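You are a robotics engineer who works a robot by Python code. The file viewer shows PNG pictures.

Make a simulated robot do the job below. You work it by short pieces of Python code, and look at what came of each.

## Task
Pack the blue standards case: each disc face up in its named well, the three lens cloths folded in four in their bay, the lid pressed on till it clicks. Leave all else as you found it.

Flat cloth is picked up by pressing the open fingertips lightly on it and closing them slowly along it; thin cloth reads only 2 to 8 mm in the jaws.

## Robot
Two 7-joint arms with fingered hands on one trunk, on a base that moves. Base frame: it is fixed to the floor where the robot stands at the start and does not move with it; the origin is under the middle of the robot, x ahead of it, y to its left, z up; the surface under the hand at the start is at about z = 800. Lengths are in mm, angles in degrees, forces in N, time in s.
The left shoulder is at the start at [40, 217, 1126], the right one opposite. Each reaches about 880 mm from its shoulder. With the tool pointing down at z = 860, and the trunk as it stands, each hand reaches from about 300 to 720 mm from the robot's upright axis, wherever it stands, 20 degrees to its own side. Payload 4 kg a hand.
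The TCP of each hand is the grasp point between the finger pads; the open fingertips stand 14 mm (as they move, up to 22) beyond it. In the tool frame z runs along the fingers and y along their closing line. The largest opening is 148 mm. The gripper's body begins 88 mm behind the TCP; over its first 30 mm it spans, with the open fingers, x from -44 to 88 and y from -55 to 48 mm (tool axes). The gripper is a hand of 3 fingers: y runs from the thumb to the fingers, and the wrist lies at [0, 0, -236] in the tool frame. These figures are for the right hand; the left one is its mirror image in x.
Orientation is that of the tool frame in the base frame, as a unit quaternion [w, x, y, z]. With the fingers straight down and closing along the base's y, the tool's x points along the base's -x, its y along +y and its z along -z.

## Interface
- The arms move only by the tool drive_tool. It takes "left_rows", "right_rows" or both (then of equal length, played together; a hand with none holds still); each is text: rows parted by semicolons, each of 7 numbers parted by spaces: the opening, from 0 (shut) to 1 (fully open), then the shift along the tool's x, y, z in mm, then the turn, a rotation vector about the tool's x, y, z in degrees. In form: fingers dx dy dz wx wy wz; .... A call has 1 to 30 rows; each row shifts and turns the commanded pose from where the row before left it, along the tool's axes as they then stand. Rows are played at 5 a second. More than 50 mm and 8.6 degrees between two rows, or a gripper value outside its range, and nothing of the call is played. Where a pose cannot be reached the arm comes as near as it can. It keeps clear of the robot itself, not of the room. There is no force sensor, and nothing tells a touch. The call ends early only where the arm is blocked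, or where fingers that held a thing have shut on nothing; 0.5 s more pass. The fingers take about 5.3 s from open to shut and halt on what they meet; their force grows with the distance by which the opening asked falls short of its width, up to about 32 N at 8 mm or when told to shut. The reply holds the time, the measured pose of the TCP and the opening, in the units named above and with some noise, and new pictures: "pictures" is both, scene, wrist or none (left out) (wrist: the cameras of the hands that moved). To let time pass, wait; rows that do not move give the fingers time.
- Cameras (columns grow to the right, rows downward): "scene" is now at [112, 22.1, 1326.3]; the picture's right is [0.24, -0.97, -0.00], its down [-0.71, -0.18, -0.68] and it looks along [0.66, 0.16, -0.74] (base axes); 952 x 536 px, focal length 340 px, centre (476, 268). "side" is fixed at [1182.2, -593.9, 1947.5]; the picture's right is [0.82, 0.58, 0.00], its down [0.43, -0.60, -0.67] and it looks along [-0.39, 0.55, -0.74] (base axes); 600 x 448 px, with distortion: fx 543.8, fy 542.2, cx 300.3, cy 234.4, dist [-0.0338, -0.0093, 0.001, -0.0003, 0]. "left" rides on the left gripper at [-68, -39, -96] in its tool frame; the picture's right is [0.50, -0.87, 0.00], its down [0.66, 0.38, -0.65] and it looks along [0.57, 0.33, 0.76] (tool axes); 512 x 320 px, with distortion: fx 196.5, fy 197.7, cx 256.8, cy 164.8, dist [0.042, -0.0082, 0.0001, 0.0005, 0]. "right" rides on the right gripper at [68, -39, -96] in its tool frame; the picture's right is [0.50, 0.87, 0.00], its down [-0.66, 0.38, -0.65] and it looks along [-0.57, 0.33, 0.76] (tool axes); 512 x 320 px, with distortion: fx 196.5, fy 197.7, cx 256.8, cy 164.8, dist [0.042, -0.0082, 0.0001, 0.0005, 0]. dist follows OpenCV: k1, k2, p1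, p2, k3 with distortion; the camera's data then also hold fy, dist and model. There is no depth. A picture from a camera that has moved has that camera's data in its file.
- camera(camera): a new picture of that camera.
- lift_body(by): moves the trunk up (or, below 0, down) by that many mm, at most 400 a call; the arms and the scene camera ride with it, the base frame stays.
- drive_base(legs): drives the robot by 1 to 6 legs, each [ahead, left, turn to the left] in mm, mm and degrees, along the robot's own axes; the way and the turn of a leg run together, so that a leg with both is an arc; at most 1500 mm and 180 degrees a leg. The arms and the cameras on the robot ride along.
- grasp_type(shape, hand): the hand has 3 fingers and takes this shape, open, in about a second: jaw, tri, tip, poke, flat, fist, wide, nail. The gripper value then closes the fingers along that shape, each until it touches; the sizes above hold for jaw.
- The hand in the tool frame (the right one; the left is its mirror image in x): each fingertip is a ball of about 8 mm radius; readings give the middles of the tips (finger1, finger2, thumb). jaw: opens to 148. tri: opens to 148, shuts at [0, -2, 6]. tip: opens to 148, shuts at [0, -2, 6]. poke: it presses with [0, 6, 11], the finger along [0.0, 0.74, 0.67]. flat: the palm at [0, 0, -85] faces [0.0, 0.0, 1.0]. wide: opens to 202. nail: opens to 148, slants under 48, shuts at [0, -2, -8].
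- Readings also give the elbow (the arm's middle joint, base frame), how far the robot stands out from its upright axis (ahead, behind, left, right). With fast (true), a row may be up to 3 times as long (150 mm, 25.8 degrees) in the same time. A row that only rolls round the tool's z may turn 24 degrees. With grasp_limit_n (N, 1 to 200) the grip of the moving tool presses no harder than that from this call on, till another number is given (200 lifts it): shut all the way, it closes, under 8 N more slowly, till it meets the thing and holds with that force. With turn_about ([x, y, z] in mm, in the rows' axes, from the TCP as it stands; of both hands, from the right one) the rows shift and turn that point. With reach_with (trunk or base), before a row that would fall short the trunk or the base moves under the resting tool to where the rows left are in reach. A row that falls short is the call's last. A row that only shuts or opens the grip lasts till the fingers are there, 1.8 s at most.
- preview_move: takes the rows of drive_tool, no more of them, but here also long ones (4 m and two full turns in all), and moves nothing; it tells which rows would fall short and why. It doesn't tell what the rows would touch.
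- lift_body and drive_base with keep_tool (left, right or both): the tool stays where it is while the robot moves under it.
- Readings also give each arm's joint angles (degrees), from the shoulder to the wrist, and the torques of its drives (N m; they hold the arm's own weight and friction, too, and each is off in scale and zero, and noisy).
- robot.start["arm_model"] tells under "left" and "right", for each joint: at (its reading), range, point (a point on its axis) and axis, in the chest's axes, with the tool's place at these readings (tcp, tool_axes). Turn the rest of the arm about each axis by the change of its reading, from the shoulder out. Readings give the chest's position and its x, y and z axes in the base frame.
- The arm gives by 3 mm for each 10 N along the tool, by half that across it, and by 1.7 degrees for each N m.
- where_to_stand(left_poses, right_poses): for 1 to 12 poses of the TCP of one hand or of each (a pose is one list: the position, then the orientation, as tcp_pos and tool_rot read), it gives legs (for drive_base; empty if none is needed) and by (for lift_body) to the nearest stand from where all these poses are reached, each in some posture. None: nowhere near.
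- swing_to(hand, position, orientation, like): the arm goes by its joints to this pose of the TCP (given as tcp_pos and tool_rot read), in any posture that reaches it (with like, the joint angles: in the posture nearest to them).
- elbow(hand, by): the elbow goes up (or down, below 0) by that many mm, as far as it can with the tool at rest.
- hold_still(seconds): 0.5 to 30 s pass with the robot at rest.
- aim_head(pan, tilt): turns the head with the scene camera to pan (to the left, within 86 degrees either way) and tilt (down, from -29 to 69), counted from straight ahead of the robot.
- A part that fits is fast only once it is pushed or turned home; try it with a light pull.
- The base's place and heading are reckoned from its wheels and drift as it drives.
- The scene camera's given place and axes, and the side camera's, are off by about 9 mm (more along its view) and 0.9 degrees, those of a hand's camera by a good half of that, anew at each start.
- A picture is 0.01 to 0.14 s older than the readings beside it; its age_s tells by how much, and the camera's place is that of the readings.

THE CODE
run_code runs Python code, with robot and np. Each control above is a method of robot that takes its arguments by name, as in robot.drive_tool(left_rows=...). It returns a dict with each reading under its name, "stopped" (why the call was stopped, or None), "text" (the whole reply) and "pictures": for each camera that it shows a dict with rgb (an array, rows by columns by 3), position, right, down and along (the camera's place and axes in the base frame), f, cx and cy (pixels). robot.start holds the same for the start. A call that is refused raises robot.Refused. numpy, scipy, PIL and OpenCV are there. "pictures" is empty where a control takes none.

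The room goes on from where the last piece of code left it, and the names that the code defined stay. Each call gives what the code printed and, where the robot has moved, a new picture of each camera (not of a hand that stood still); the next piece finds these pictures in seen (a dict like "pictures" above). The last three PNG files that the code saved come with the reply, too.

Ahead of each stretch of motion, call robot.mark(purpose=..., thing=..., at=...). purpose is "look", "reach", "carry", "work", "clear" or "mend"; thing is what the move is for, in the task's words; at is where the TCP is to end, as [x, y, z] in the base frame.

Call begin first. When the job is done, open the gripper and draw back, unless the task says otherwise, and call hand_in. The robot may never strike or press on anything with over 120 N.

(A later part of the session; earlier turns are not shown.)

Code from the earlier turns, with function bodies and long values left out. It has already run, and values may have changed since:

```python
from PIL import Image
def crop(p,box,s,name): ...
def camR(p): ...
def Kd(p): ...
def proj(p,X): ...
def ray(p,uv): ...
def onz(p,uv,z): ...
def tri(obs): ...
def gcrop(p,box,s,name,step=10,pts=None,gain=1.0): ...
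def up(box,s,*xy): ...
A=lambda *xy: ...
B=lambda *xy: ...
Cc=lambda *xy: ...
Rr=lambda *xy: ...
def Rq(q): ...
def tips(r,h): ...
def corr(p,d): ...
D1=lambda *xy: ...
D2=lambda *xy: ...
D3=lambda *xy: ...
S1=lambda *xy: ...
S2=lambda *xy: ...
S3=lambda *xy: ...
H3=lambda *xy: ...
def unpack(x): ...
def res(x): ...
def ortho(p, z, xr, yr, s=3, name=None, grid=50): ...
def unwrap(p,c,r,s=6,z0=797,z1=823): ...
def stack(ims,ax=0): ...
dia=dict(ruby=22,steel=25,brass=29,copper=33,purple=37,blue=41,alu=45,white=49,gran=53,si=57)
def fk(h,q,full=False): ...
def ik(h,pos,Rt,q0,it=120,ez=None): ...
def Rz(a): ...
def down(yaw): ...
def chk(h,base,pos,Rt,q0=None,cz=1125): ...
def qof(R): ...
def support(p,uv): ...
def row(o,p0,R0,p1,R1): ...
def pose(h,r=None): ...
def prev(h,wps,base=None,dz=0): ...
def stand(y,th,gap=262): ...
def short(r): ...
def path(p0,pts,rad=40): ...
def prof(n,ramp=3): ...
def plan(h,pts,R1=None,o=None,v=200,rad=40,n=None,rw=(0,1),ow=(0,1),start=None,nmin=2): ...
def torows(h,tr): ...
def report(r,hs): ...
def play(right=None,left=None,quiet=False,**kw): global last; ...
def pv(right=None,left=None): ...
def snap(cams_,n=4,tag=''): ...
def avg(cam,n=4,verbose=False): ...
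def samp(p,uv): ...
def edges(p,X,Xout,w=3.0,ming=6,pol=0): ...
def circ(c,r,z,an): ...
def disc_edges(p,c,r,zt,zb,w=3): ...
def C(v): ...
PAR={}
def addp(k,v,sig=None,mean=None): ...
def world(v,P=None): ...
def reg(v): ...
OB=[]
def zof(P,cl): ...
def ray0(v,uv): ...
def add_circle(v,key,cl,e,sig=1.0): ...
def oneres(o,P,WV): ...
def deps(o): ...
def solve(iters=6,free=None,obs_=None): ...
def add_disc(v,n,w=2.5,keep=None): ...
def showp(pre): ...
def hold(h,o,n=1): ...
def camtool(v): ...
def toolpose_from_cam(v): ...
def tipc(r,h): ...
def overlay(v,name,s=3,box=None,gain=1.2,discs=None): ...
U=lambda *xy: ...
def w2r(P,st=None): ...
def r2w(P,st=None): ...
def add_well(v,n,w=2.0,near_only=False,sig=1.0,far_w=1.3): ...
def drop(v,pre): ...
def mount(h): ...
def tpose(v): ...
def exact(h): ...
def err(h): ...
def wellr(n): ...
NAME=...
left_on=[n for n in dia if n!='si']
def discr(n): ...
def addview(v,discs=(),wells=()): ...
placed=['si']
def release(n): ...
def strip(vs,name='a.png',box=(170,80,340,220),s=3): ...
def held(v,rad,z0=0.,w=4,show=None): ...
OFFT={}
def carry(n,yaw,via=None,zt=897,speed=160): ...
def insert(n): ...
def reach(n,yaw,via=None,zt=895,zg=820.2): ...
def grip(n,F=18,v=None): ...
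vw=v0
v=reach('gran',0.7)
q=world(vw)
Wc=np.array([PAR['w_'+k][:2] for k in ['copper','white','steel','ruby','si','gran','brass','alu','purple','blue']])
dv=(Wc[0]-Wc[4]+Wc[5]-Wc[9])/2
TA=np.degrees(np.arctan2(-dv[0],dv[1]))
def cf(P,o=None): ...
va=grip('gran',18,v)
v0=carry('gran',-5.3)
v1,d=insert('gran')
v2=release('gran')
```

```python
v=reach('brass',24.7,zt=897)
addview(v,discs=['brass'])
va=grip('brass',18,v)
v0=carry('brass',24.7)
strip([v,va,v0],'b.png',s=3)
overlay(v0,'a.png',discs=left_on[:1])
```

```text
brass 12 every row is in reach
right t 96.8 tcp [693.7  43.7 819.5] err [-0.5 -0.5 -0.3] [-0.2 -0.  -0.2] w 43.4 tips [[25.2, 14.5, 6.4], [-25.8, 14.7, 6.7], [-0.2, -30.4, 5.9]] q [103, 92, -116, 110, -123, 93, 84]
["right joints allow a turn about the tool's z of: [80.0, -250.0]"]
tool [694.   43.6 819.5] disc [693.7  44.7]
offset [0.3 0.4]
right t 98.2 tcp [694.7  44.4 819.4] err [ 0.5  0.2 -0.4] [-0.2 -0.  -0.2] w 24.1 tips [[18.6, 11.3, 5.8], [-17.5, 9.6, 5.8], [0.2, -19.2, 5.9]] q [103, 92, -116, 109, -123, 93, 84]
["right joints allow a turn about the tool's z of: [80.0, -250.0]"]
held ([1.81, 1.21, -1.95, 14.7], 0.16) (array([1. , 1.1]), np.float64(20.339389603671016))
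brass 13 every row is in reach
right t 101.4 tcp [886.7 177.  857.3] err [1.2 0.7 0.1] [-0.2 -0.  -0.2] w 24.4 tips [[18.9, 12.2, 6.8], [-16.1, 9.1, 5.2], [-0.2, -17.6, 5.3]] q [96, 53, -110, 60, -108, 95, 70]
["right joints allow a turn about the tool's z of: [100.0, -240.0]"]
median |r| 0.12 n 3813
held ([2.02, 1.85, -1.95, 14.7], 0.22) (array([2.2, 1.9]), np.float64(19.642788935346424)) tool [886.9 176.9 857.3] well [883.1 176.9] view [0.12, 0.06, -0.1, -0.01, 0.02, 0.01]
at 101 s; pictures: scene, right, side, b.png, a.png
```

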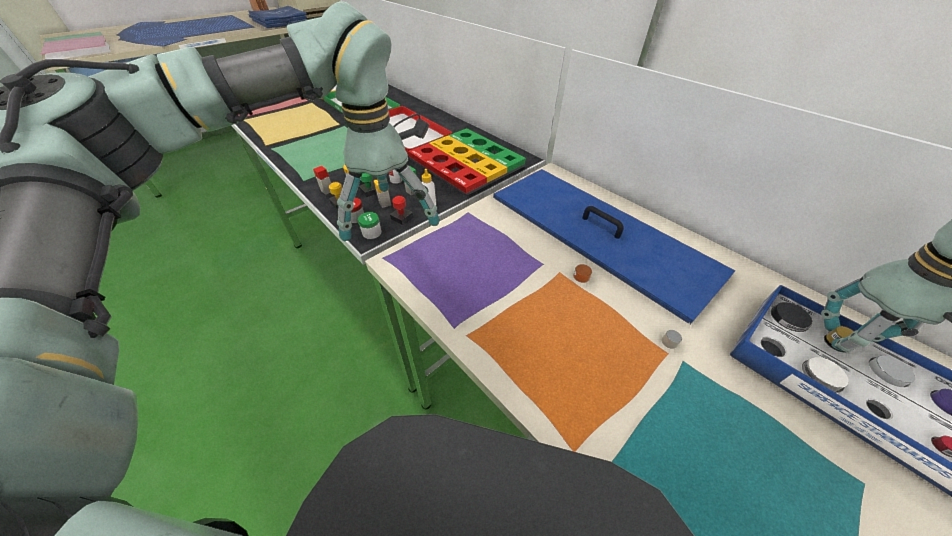

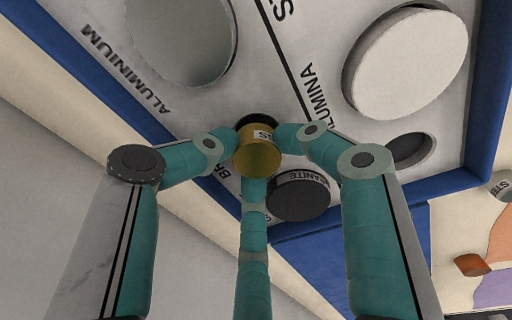

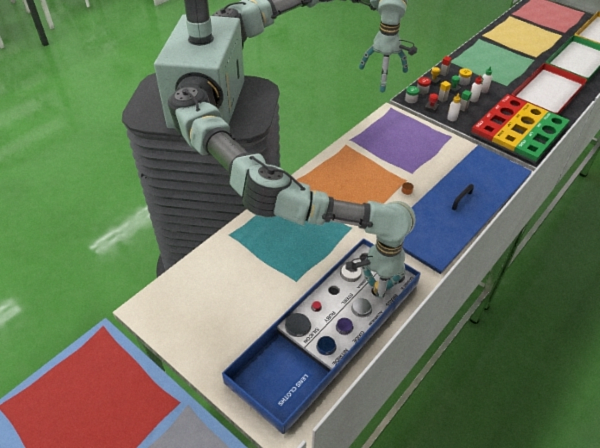

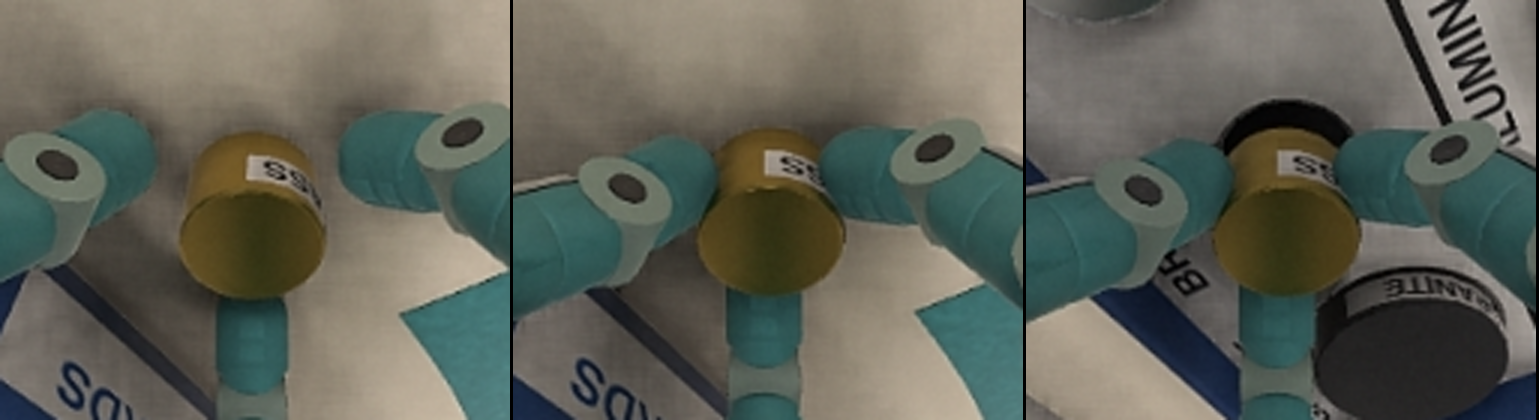

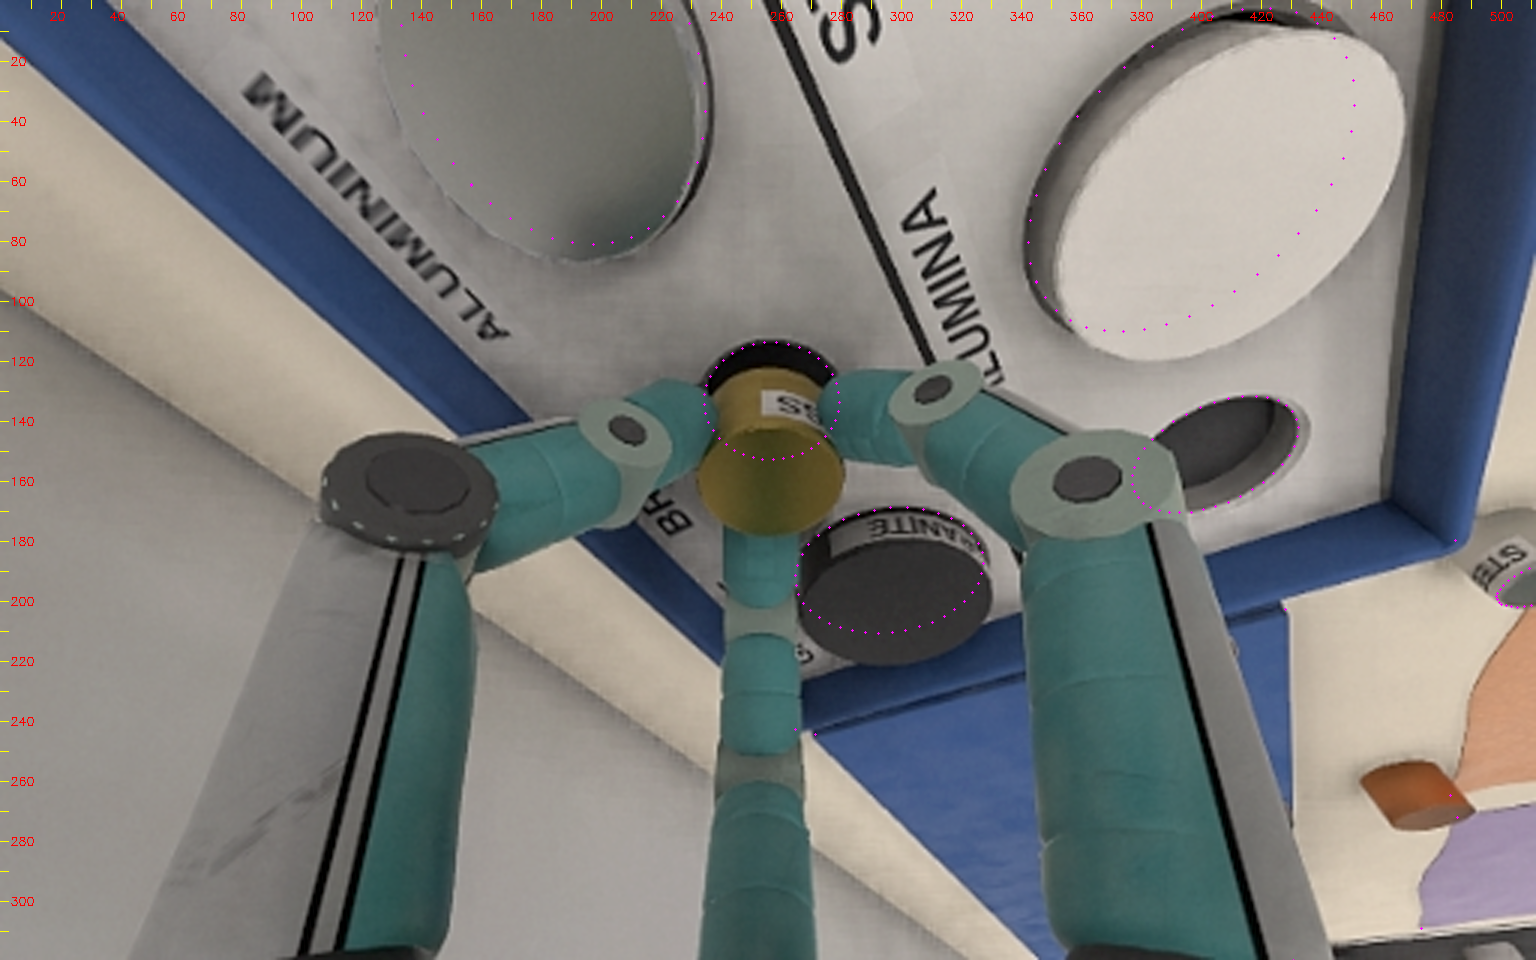

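```python
def release(n):
    robot.mark(purpose='clear',thing=NAME[n],at=list(np.round(np.r_[wellr(n),890],1)))
    play(right=hold('right',(dia[n]+6+1.5*np.linalg.norm(OFFT[n]))/148,1))
    v=reg(snap(['right'],tag=n+'_rel')['right']); print('after',held(v,dia[n]/2,tpose(v)[0][2]-846.5))
    placed.append(n); left_on.remove(n)
    return v
v1,d=insert('brass')
assert abs(d[2])<2
v2=release('brass')
strip([v0,v1,v2],'b.png',s=3)
EFF=np.array([0.2,0.3,0.2])
v=reach('steel',15,zt=897)
overlay(v,'a.png',discs=left_on)
```

```text
right t 102.8 tcp [884.8 176.6 850.1] err [0.8 0.9 0.6] [-0.2 -0.  -0.2] w 24.4 tips [[19.2, 11.1, 6.3], [-16.1, 9.1, 5.2], [-0.2, -17.6, 5.3]] q [95, 54, -109, 60, -108, 94, 71]
["right joints allow a turn about the tool's z of: [100.0, -240.0]"]
des [885.4 176.3 849.7] is [885.  176.2 850.1] held ([1.91, 1.43, -1.95, 14.7], 0.1)
right t 104.4 tcp [884.5 176.8 850.3] err [0.5 1.1 0.8] [-0.2 -0.  -0.2] w 40.9 tips [[26.6, 15.0, 5.4], [-23.2, 12.3, 5.5], [0.3, -26.9, 6.2]] q [95, 54, -109, 60, -108, 94, 71]
["right joints allow a turn about the tool's z of: [100.0, -240.0]"]
after ([1.99, 1.32, 3.77, 14.7], 0.1)
steel 12 every row is in reach
right t 108.1 tcp [726.  382.3 819.9] err [ 0.9  0.3 -0.1] [0.1 0.1 0.1] w 38.4 tips [[24.3, 14.0, 6.1], [-24.8, 14.2, 6.9], [0.4, -28.0, 5.9]] q [90, 43, -103, 97, -119, 92, 129]
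["right joints allow a turn about the tool's z of: [70.0, -300.0]"]
tool [726.2 382.1 819.8] disc [725.3 382.3]
at 108 s; pictures: scene, right, side, b.png, a.png
```

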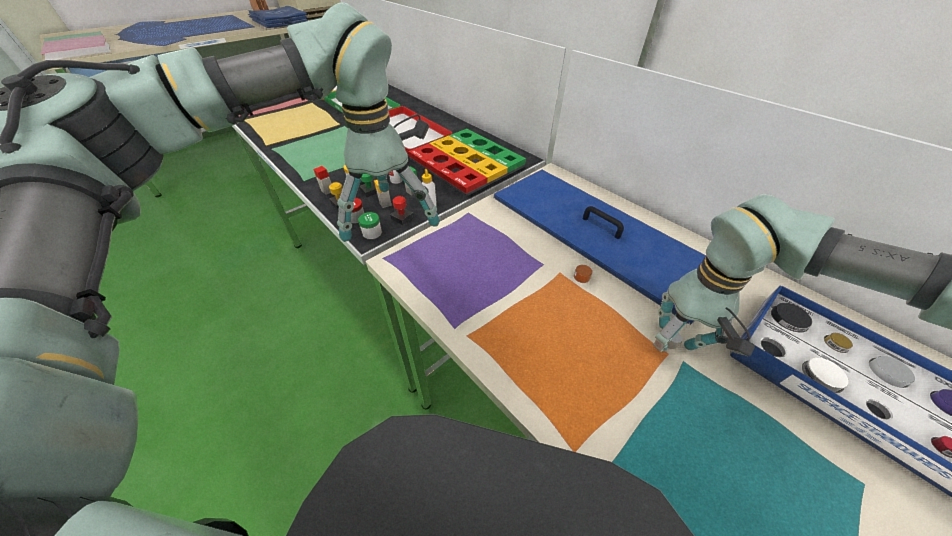

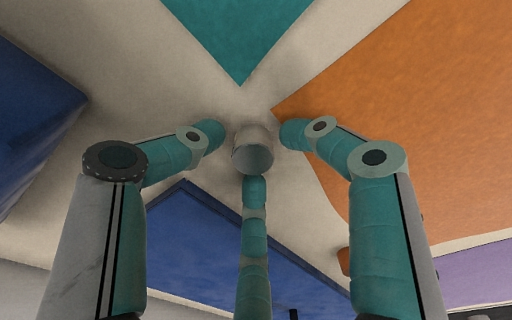

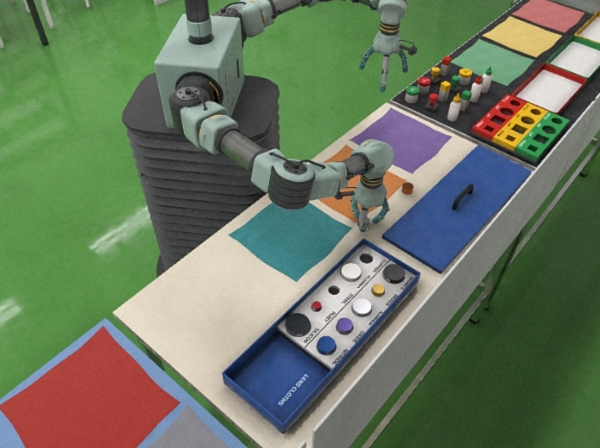

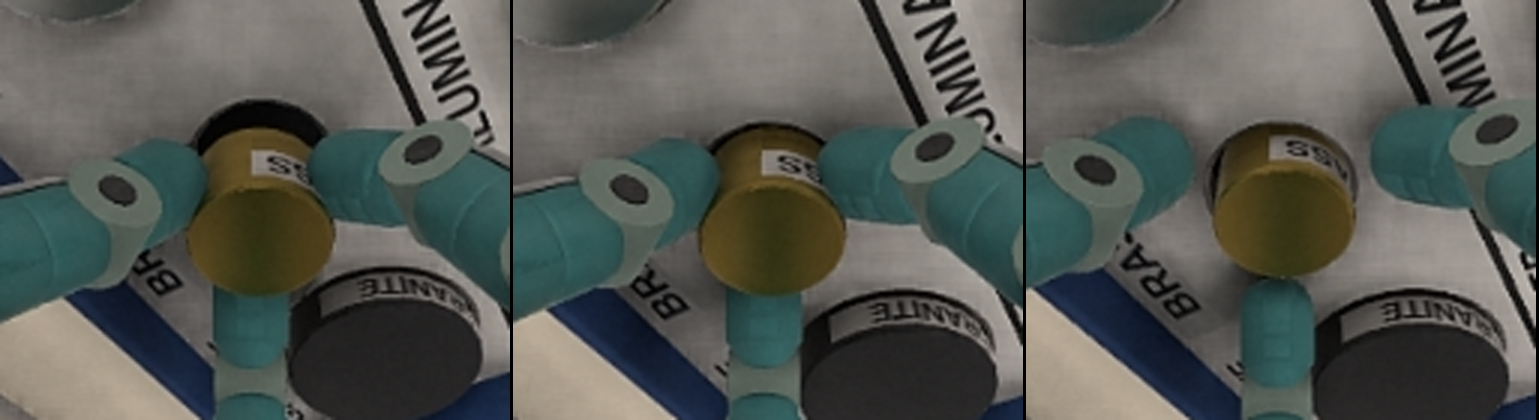

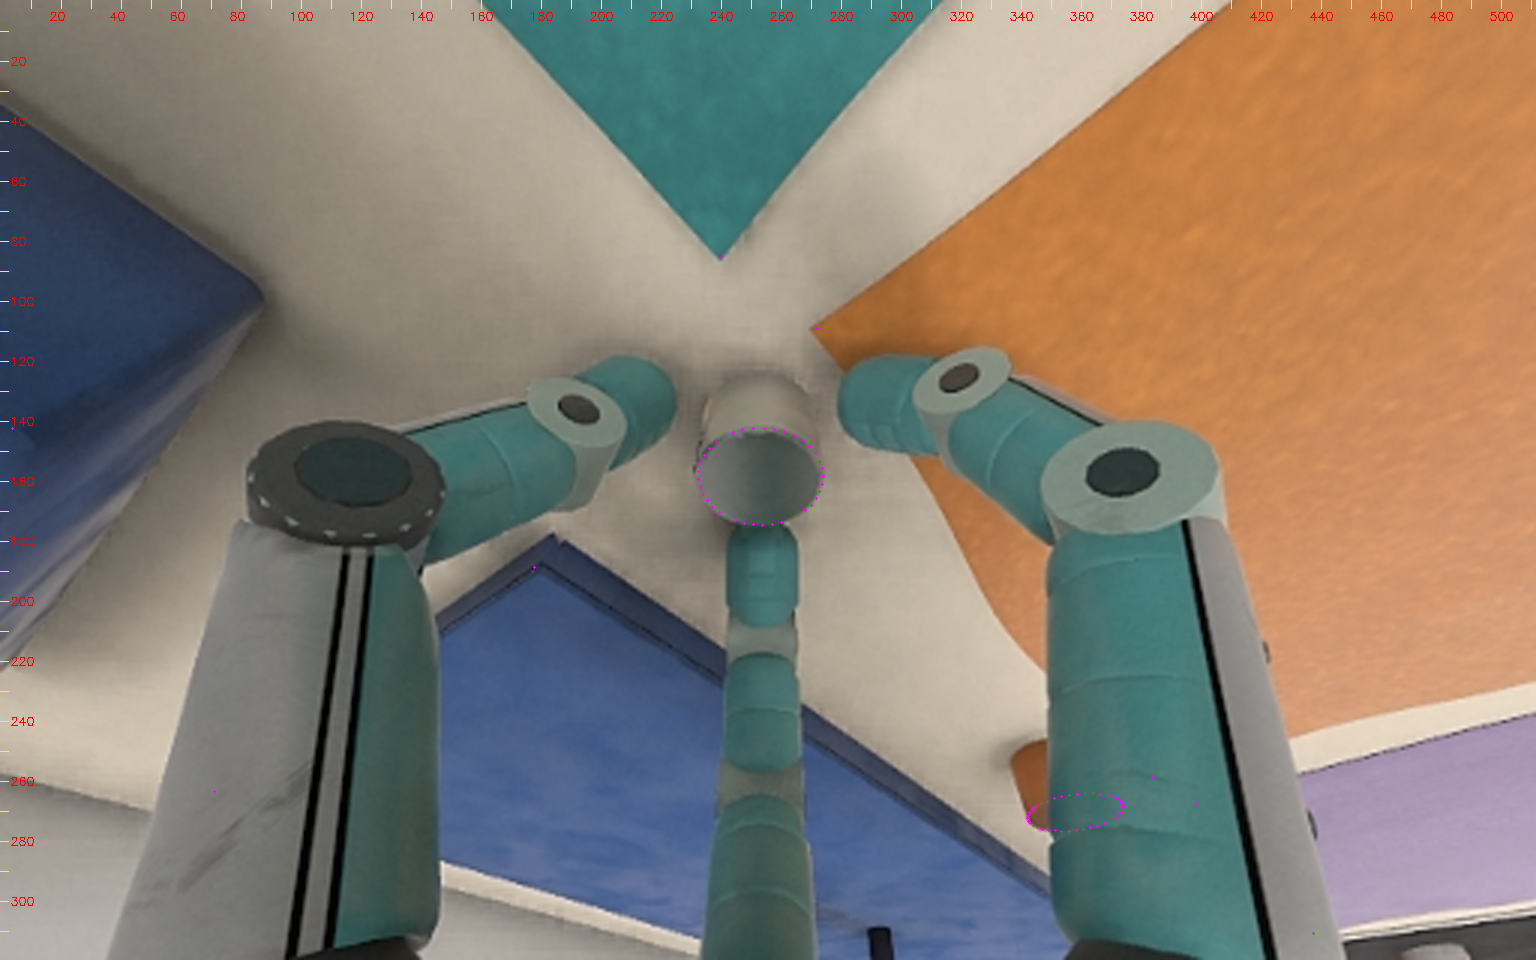

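```python
OB.append(('pt',v,('p_teal_fl','t'),H3((721,261)),.5)); OB.append(('pt',v,('p_or_fr','t'),H3((810,328)),.5))
VST=v
va=grip('steel',16)
v0=carry('steel',-30)
strip([v,va,v0],'b.png',s=3)
overlay(v0,'a.png',discs=left_on[:1])
```

```text
right t 109.4 tcp [726.1 382.1 819.6] err [ 1.   0.1 -0.4] [-0.   0.1  0.1] w 19.9 tips [[17.0, 9.5, 6.8], [-15.3, 7.9, 6.3], [-0.1, -18.0, 5.7]] q [90, 43, -103, 97, -119, 92, 129]
["right joints allow a turn about the tool's z of: [70.0, -300.0]"]
held ([1.86, 0.36, -1.94, 12.7], 0.15) (array([1.3, 0.2]), np.float64(18.265919851864087))
steel 15 every row is in reach
right t 113.7 tcp [793.2 115.4 857.8] err [0.7 0.5 0.4] [-0.  -0.1 -0.2] w 20.7 tips [[16.9, 9.4, 5.0], [-14.4, 8.6, 6.1], [-0.4, -17.2, 4.7]] q [98, 73, -106, 90, -117, 97, 135]
["right joints allow a turn about the tool's z of: [40.0, -310.0]"]
median |r| 0.12 n 3854
held ([1.69, 0.67, -1.94, 12.7], 0.27) (array([1.5, 0.5]), np.float64(17.809652904546464)) tool [793.  115.9 857.7] well [791.3 116.2] view [-0.27, -0.14, 0.21, 0.01, -0.04, -0.01]
at 114 s; pictures: scene, right, side, b.png, a.png
```

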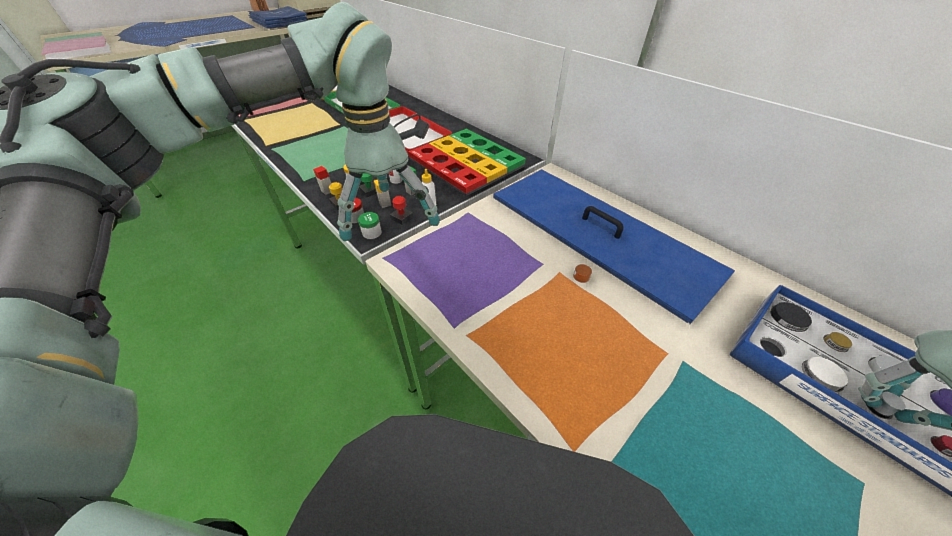

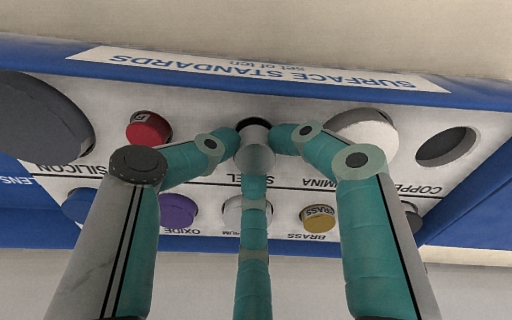

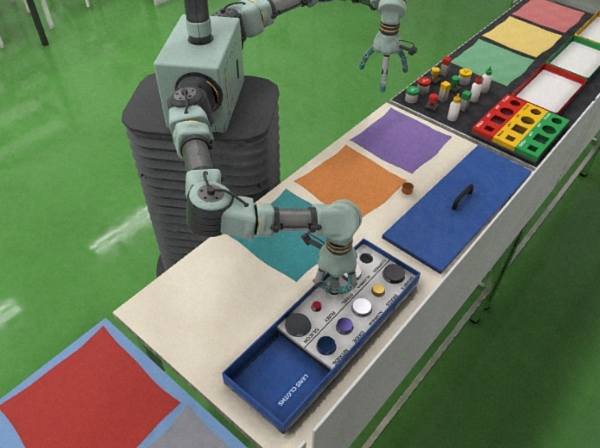

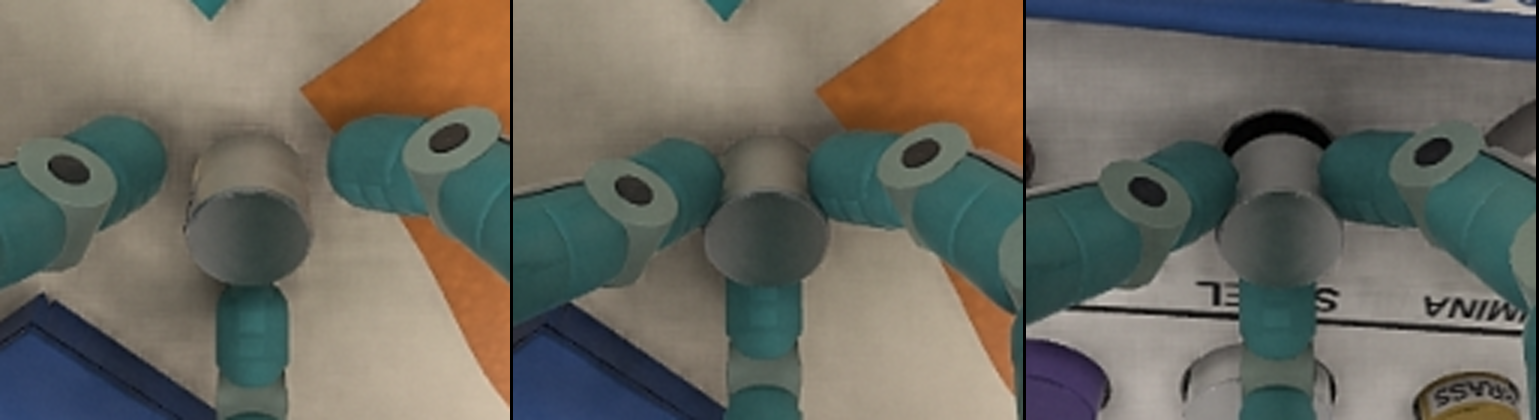

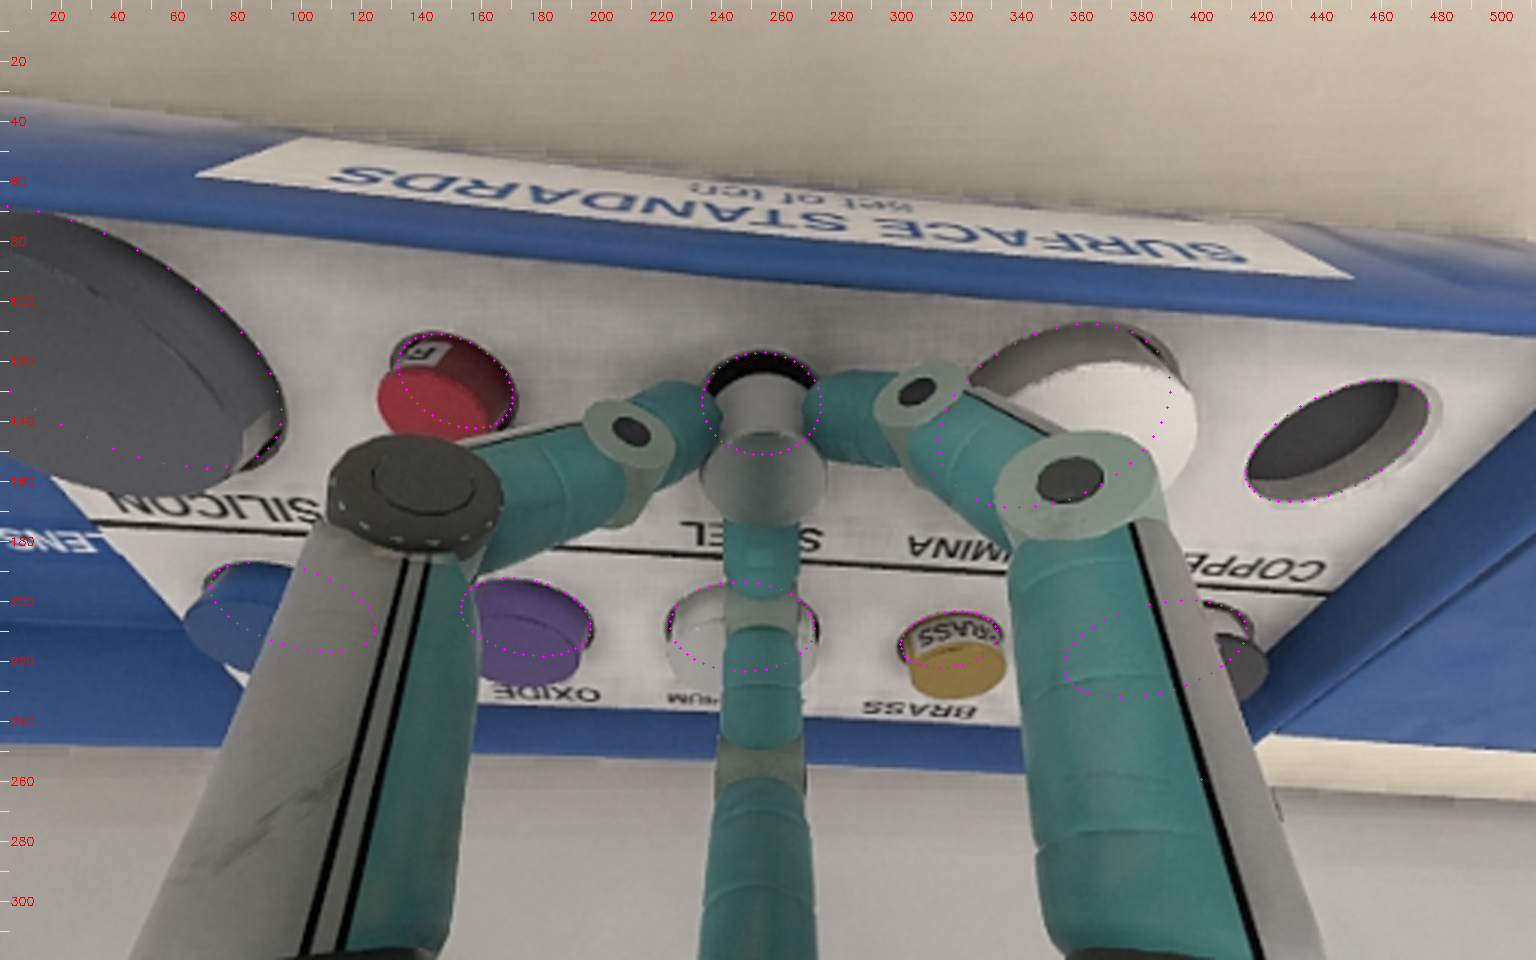

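```python
v1,d=insert('steel')
assert abs(d[2])<2
v2=release('steel')
strip([v0,v1,v2],'b.png',s=3)
EFF=np.array([0.7,0.3,0.1])
v=reach('copper',10,zt=897)
VCU=v
overlay(v,'a.png',discs=left_on)
```

```text
right t 114.8 tcp [792.4 114.2 850.3] err [0.4 0.1 0.9] [-0.  -0.1 -0.2] w 20.7 tips [[16.9, 9.4, 5.0], [-14.4, 8.6, 6.1], [-1.0, -16.9, 5.7]] q [97, 73, -106, 90, -117, 96, 136]
["right joints allow a turn about the tool's z of: [40.0, -310.0]"]
des [792.5 115.1 849.7] is [792.2 114.7 850.3] held ([1.51, 0.46, -1.94, 12.7], 0.23)
right t 116.4 tcp [792.3 114.1 849.8] err [0.3 0.  0.4] [-0.  -0.1 -0.2] w 32.8 tips [[17.5, 10.0, 3.2], [-14.8, 8.2, 2.9], [-0.4, -20.6, 4.4]] q [97, 73, -106, 90, -117, 96, 136]
["right joints allow a turn about the tool's z of: [40.0, -310.0]"]
after ([2.39, -0.48, 3.21, 12.7], 0.3)
copper 17 every row is in reach
right t 121.2 tcp [759.4 579.4 819.2] err [ 1.7  0.2 -0.9] [-0.2 -0.2 -0.4] w 45.1 tips [[29.0, 16.2, 5.6], [-27.5, 15.0, 5.7], [0.4, -30.5, 7.2]] q [88, 9, -102, 50, -113, 95, 121]
["right joints allow a turn about the tool's z of: [60.0, -290.0]"]
tool [759.5 579.5 819.3] disc [758.4 579.5]
at 121 s; pictures: scene, right, side, b.png, a.png
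```

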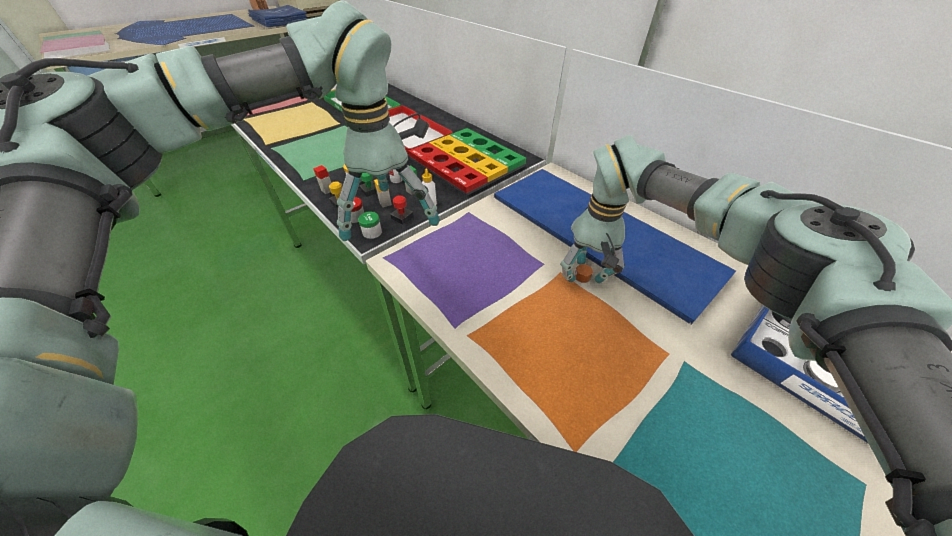

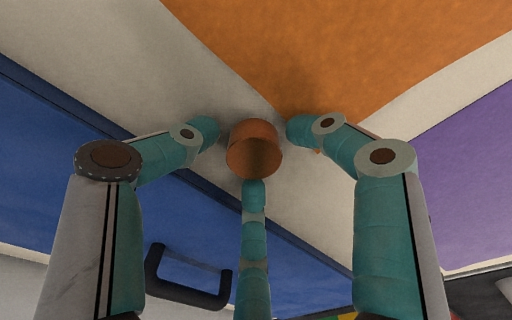

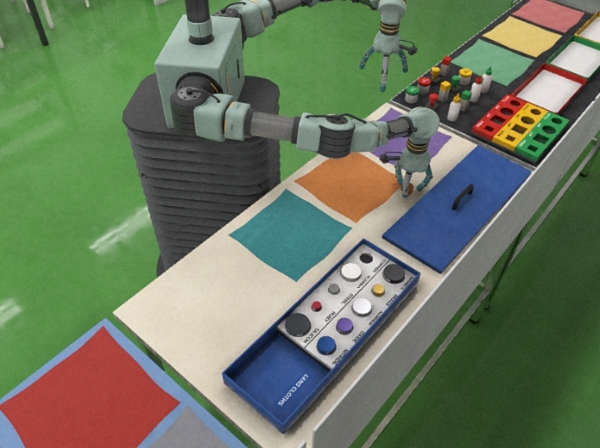

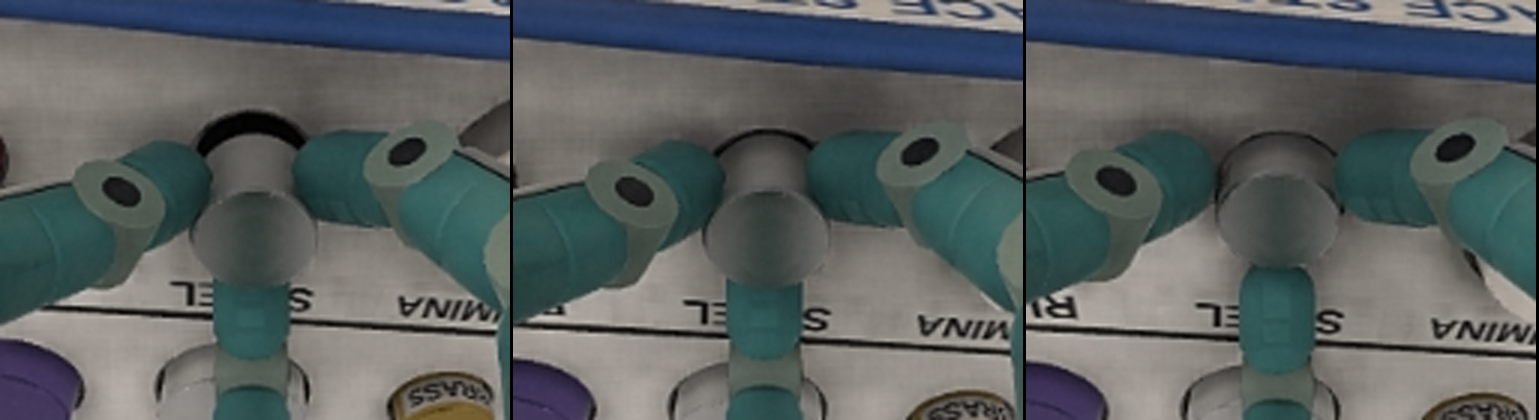

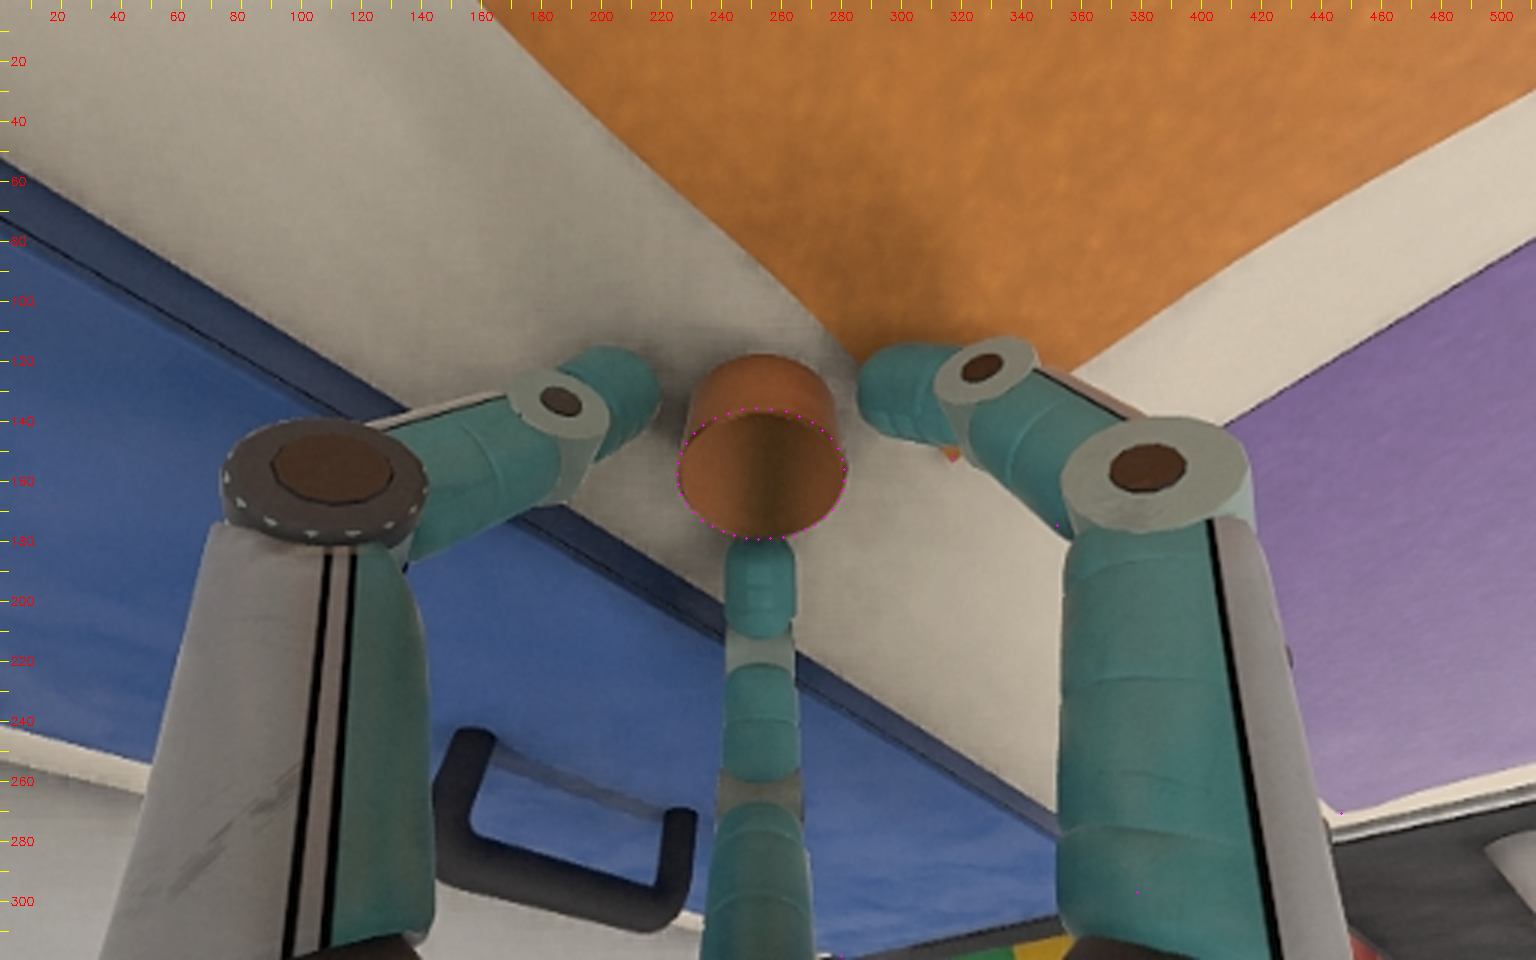

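```python
addview(v,discs=['copper'])
va=grip('copper',18)
v0=carry('copper',-15,zt=899)
strip([v,va,v0],'b.png',s=3)
overlay(v0,'a.png',discs=left_on[:1])
```

```text
right t 122.7 tcp [759.3 579.4 819.2] err [ 1.6  0.2 -0.9] [-0.2 -0.1 -0.4] w 25.5 tips [[20.1, 13.5, 6.3], [-19.1, 12.5, 5.6], [-0.4, -19.7, 5.7]] q [88, 9, -102, 50, -113, 95, 121]
["right joints allow a turn about the tool's z of: [60.0, -290.0]"]
held ([1.43, 2.08, -2.21, 16.7], 0.16) (array([0.8, 2.5]), np.float64(22.238751939924015))
Traceback (most recent call last):
  File "code44", line 3, in <module>
    va=grip('copper',18)
  File "code34", line 11, in grip
    assert abs(last['right_grip_width']-(dia[n]-2.5))<4
           ^^^^^^^^^^^^^^^^^^^^^^^^^^^^^^^^^^^^^^^^^^^^
AssertionError
at 123 s; pictures: scene, right, side
```

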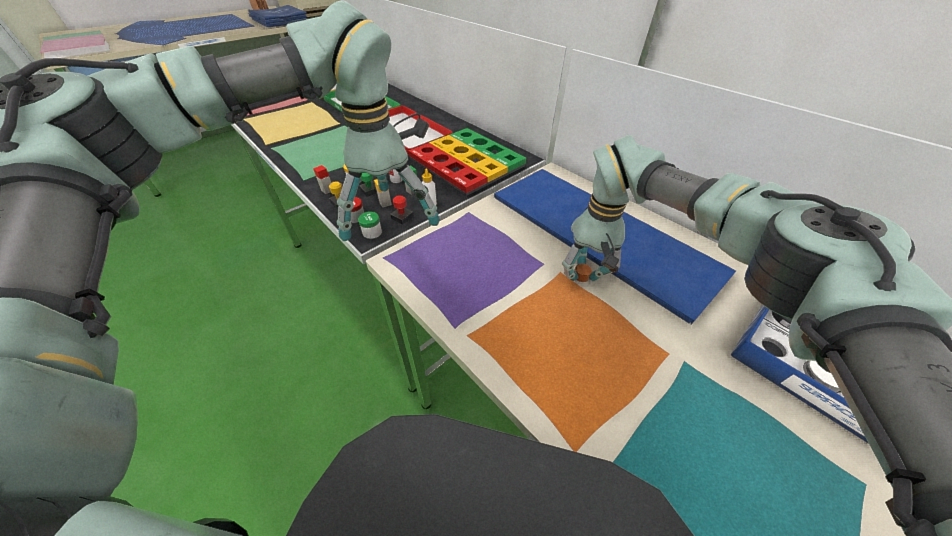

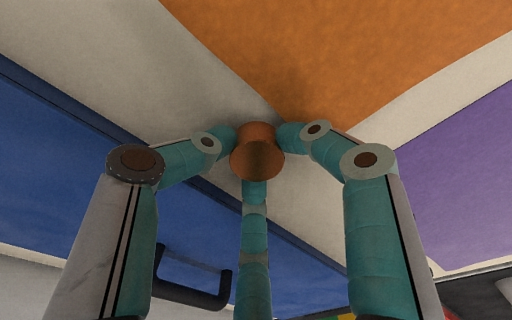

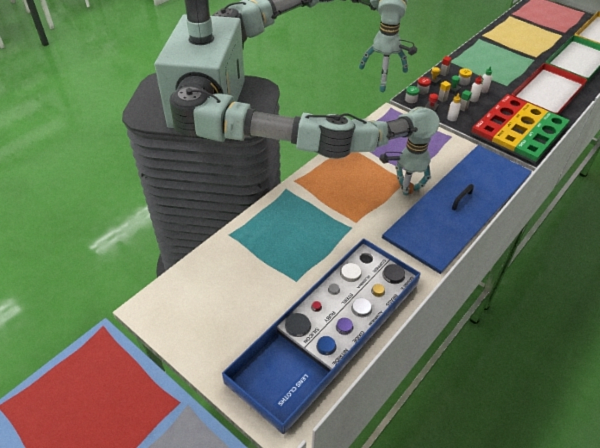

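```python
v0=carry('copper',-15,zt=899)
overlay(v0,'a.png',discs=left_on[:1])
```

```text
copper 17 every row is in reach
right t 127.4 tcp [805.6 252.  857.4] err [1.3 0.9 0.2] [-0.1  0.1 -0.1] w 25.8 tips [[20.7, 12.0, 6.6], [-18.0, 11.6, 5.6], [-0.4, -19.7, 5.7]] q [96, 56, -105, 86, -115, 96, 133]
["right joints allow a turn about the tool's z of: [40.0, -310.0]"]
median |r| 0.12 n 3904
held ([1.41, 2.17, -2.21, 16.7], 0.15) (array([1.5, 1.9]), np.float64(21.718675077838963)) tool [805.4 252.3 857.3] well [804.2 253.4] view [0.0, 0.0, 0.0, 0.0, 0.0, 0.0]
at 127 s; pictures: scene, right, side, a.png
```

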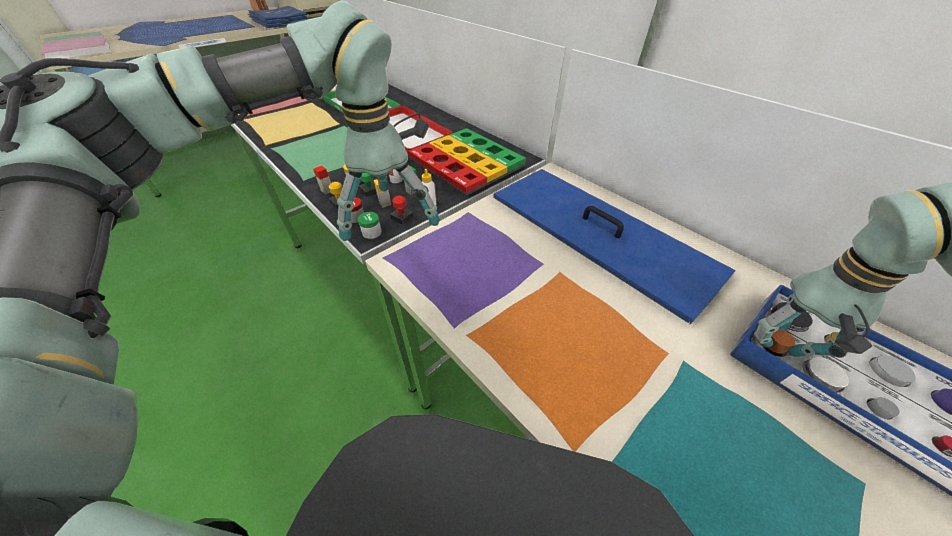

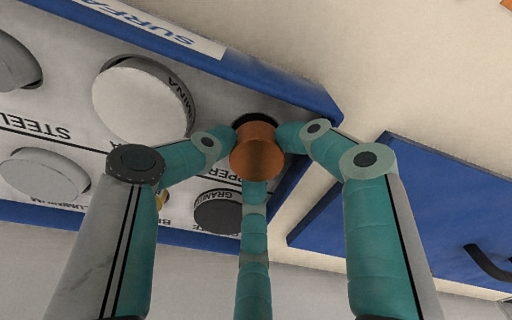

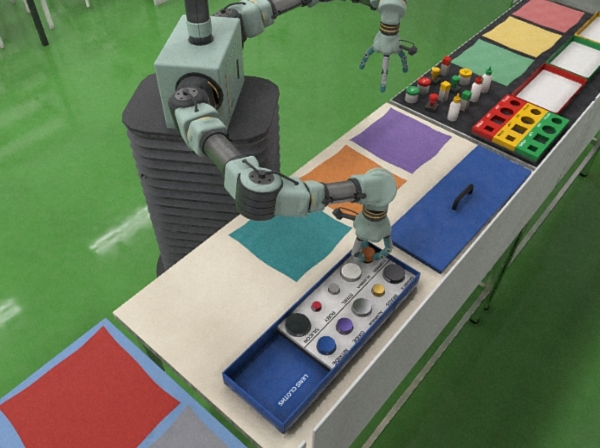

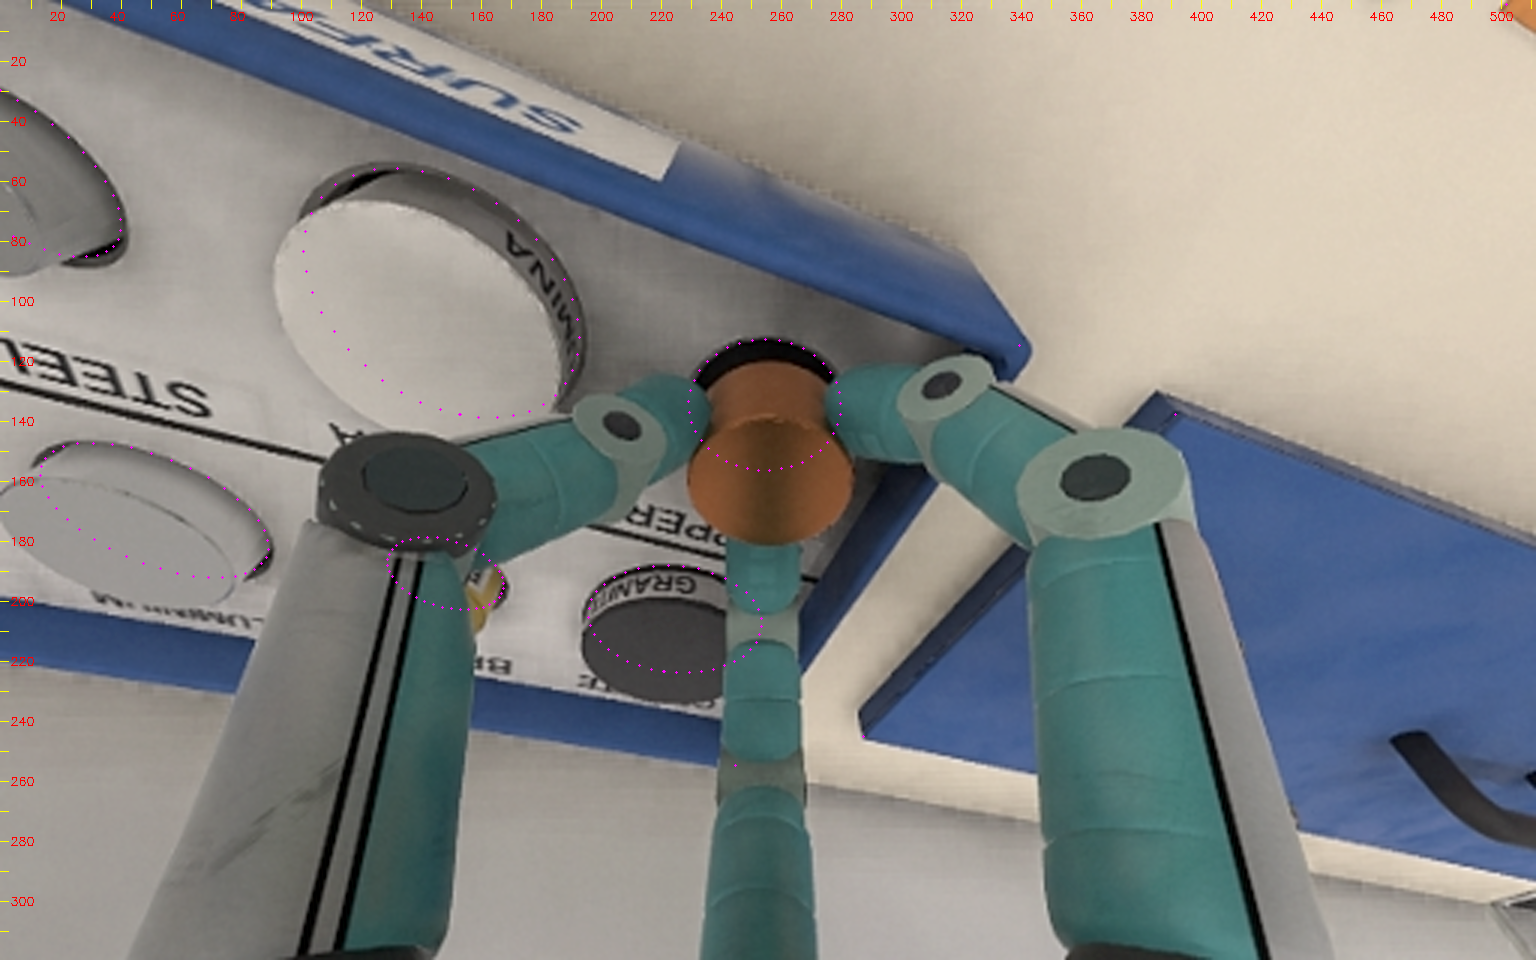

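```python
v1,d=insert('copper')
assert abs(d[2])<2
v2=release('copper')
strip([v0,v1,v2],'b.png',s=3)
VC=snap(['scene','side'],n=6,tag='discs_done')
q=world(reg(VC['scene'])); qs=world(reg(VC['side']))
i1=ortho(q,801,(400,800),(60,980),1.6); i2=ortho(qs,801,(400,800),(60,980),1.6)
Image.fromarray(stack([i1,i2],0)).save('a.png')
```

```text
right t 128.5 tcp [805.1 251.  850.7] err [1.3 1.  1.1] [ 0.   0.1 -0.1] w 25.8 tips [[21.2, 12.3, 6.6], [-18.0, 11.6, 5.6], [-0.4, -19.7, 5.7]] q [95, 56, -105, 86, -115, 95, 134]
["right joints allow a turn about the tool's z of: [40.0, -310.0]"]
des [805.  251.3 849.7] is [805.1 251.3 850.6] held ([1.73, 1.81, -2.21, 16.7], 0.14)
right t 130.1 tcp [805.7 251.1 850.5] err [1.9 1.1 0.9] [ 0.1  0.1 -0.1] w 45.6 tips [[25.5, 17.0, 5.0], [-24.7, 15.6, 6.1], [-0.1, -30.1, 6.4]] q [95, 56, -105, 86, -115, 95, 134]
["right joints allow a turn about the tool's z of: [40.0, -310.0]"]
after ([2.39, 1.27, 3.79, 16.7], 0.09)
at 130 s; pictures: scene, right, side, b.png, a.png
```

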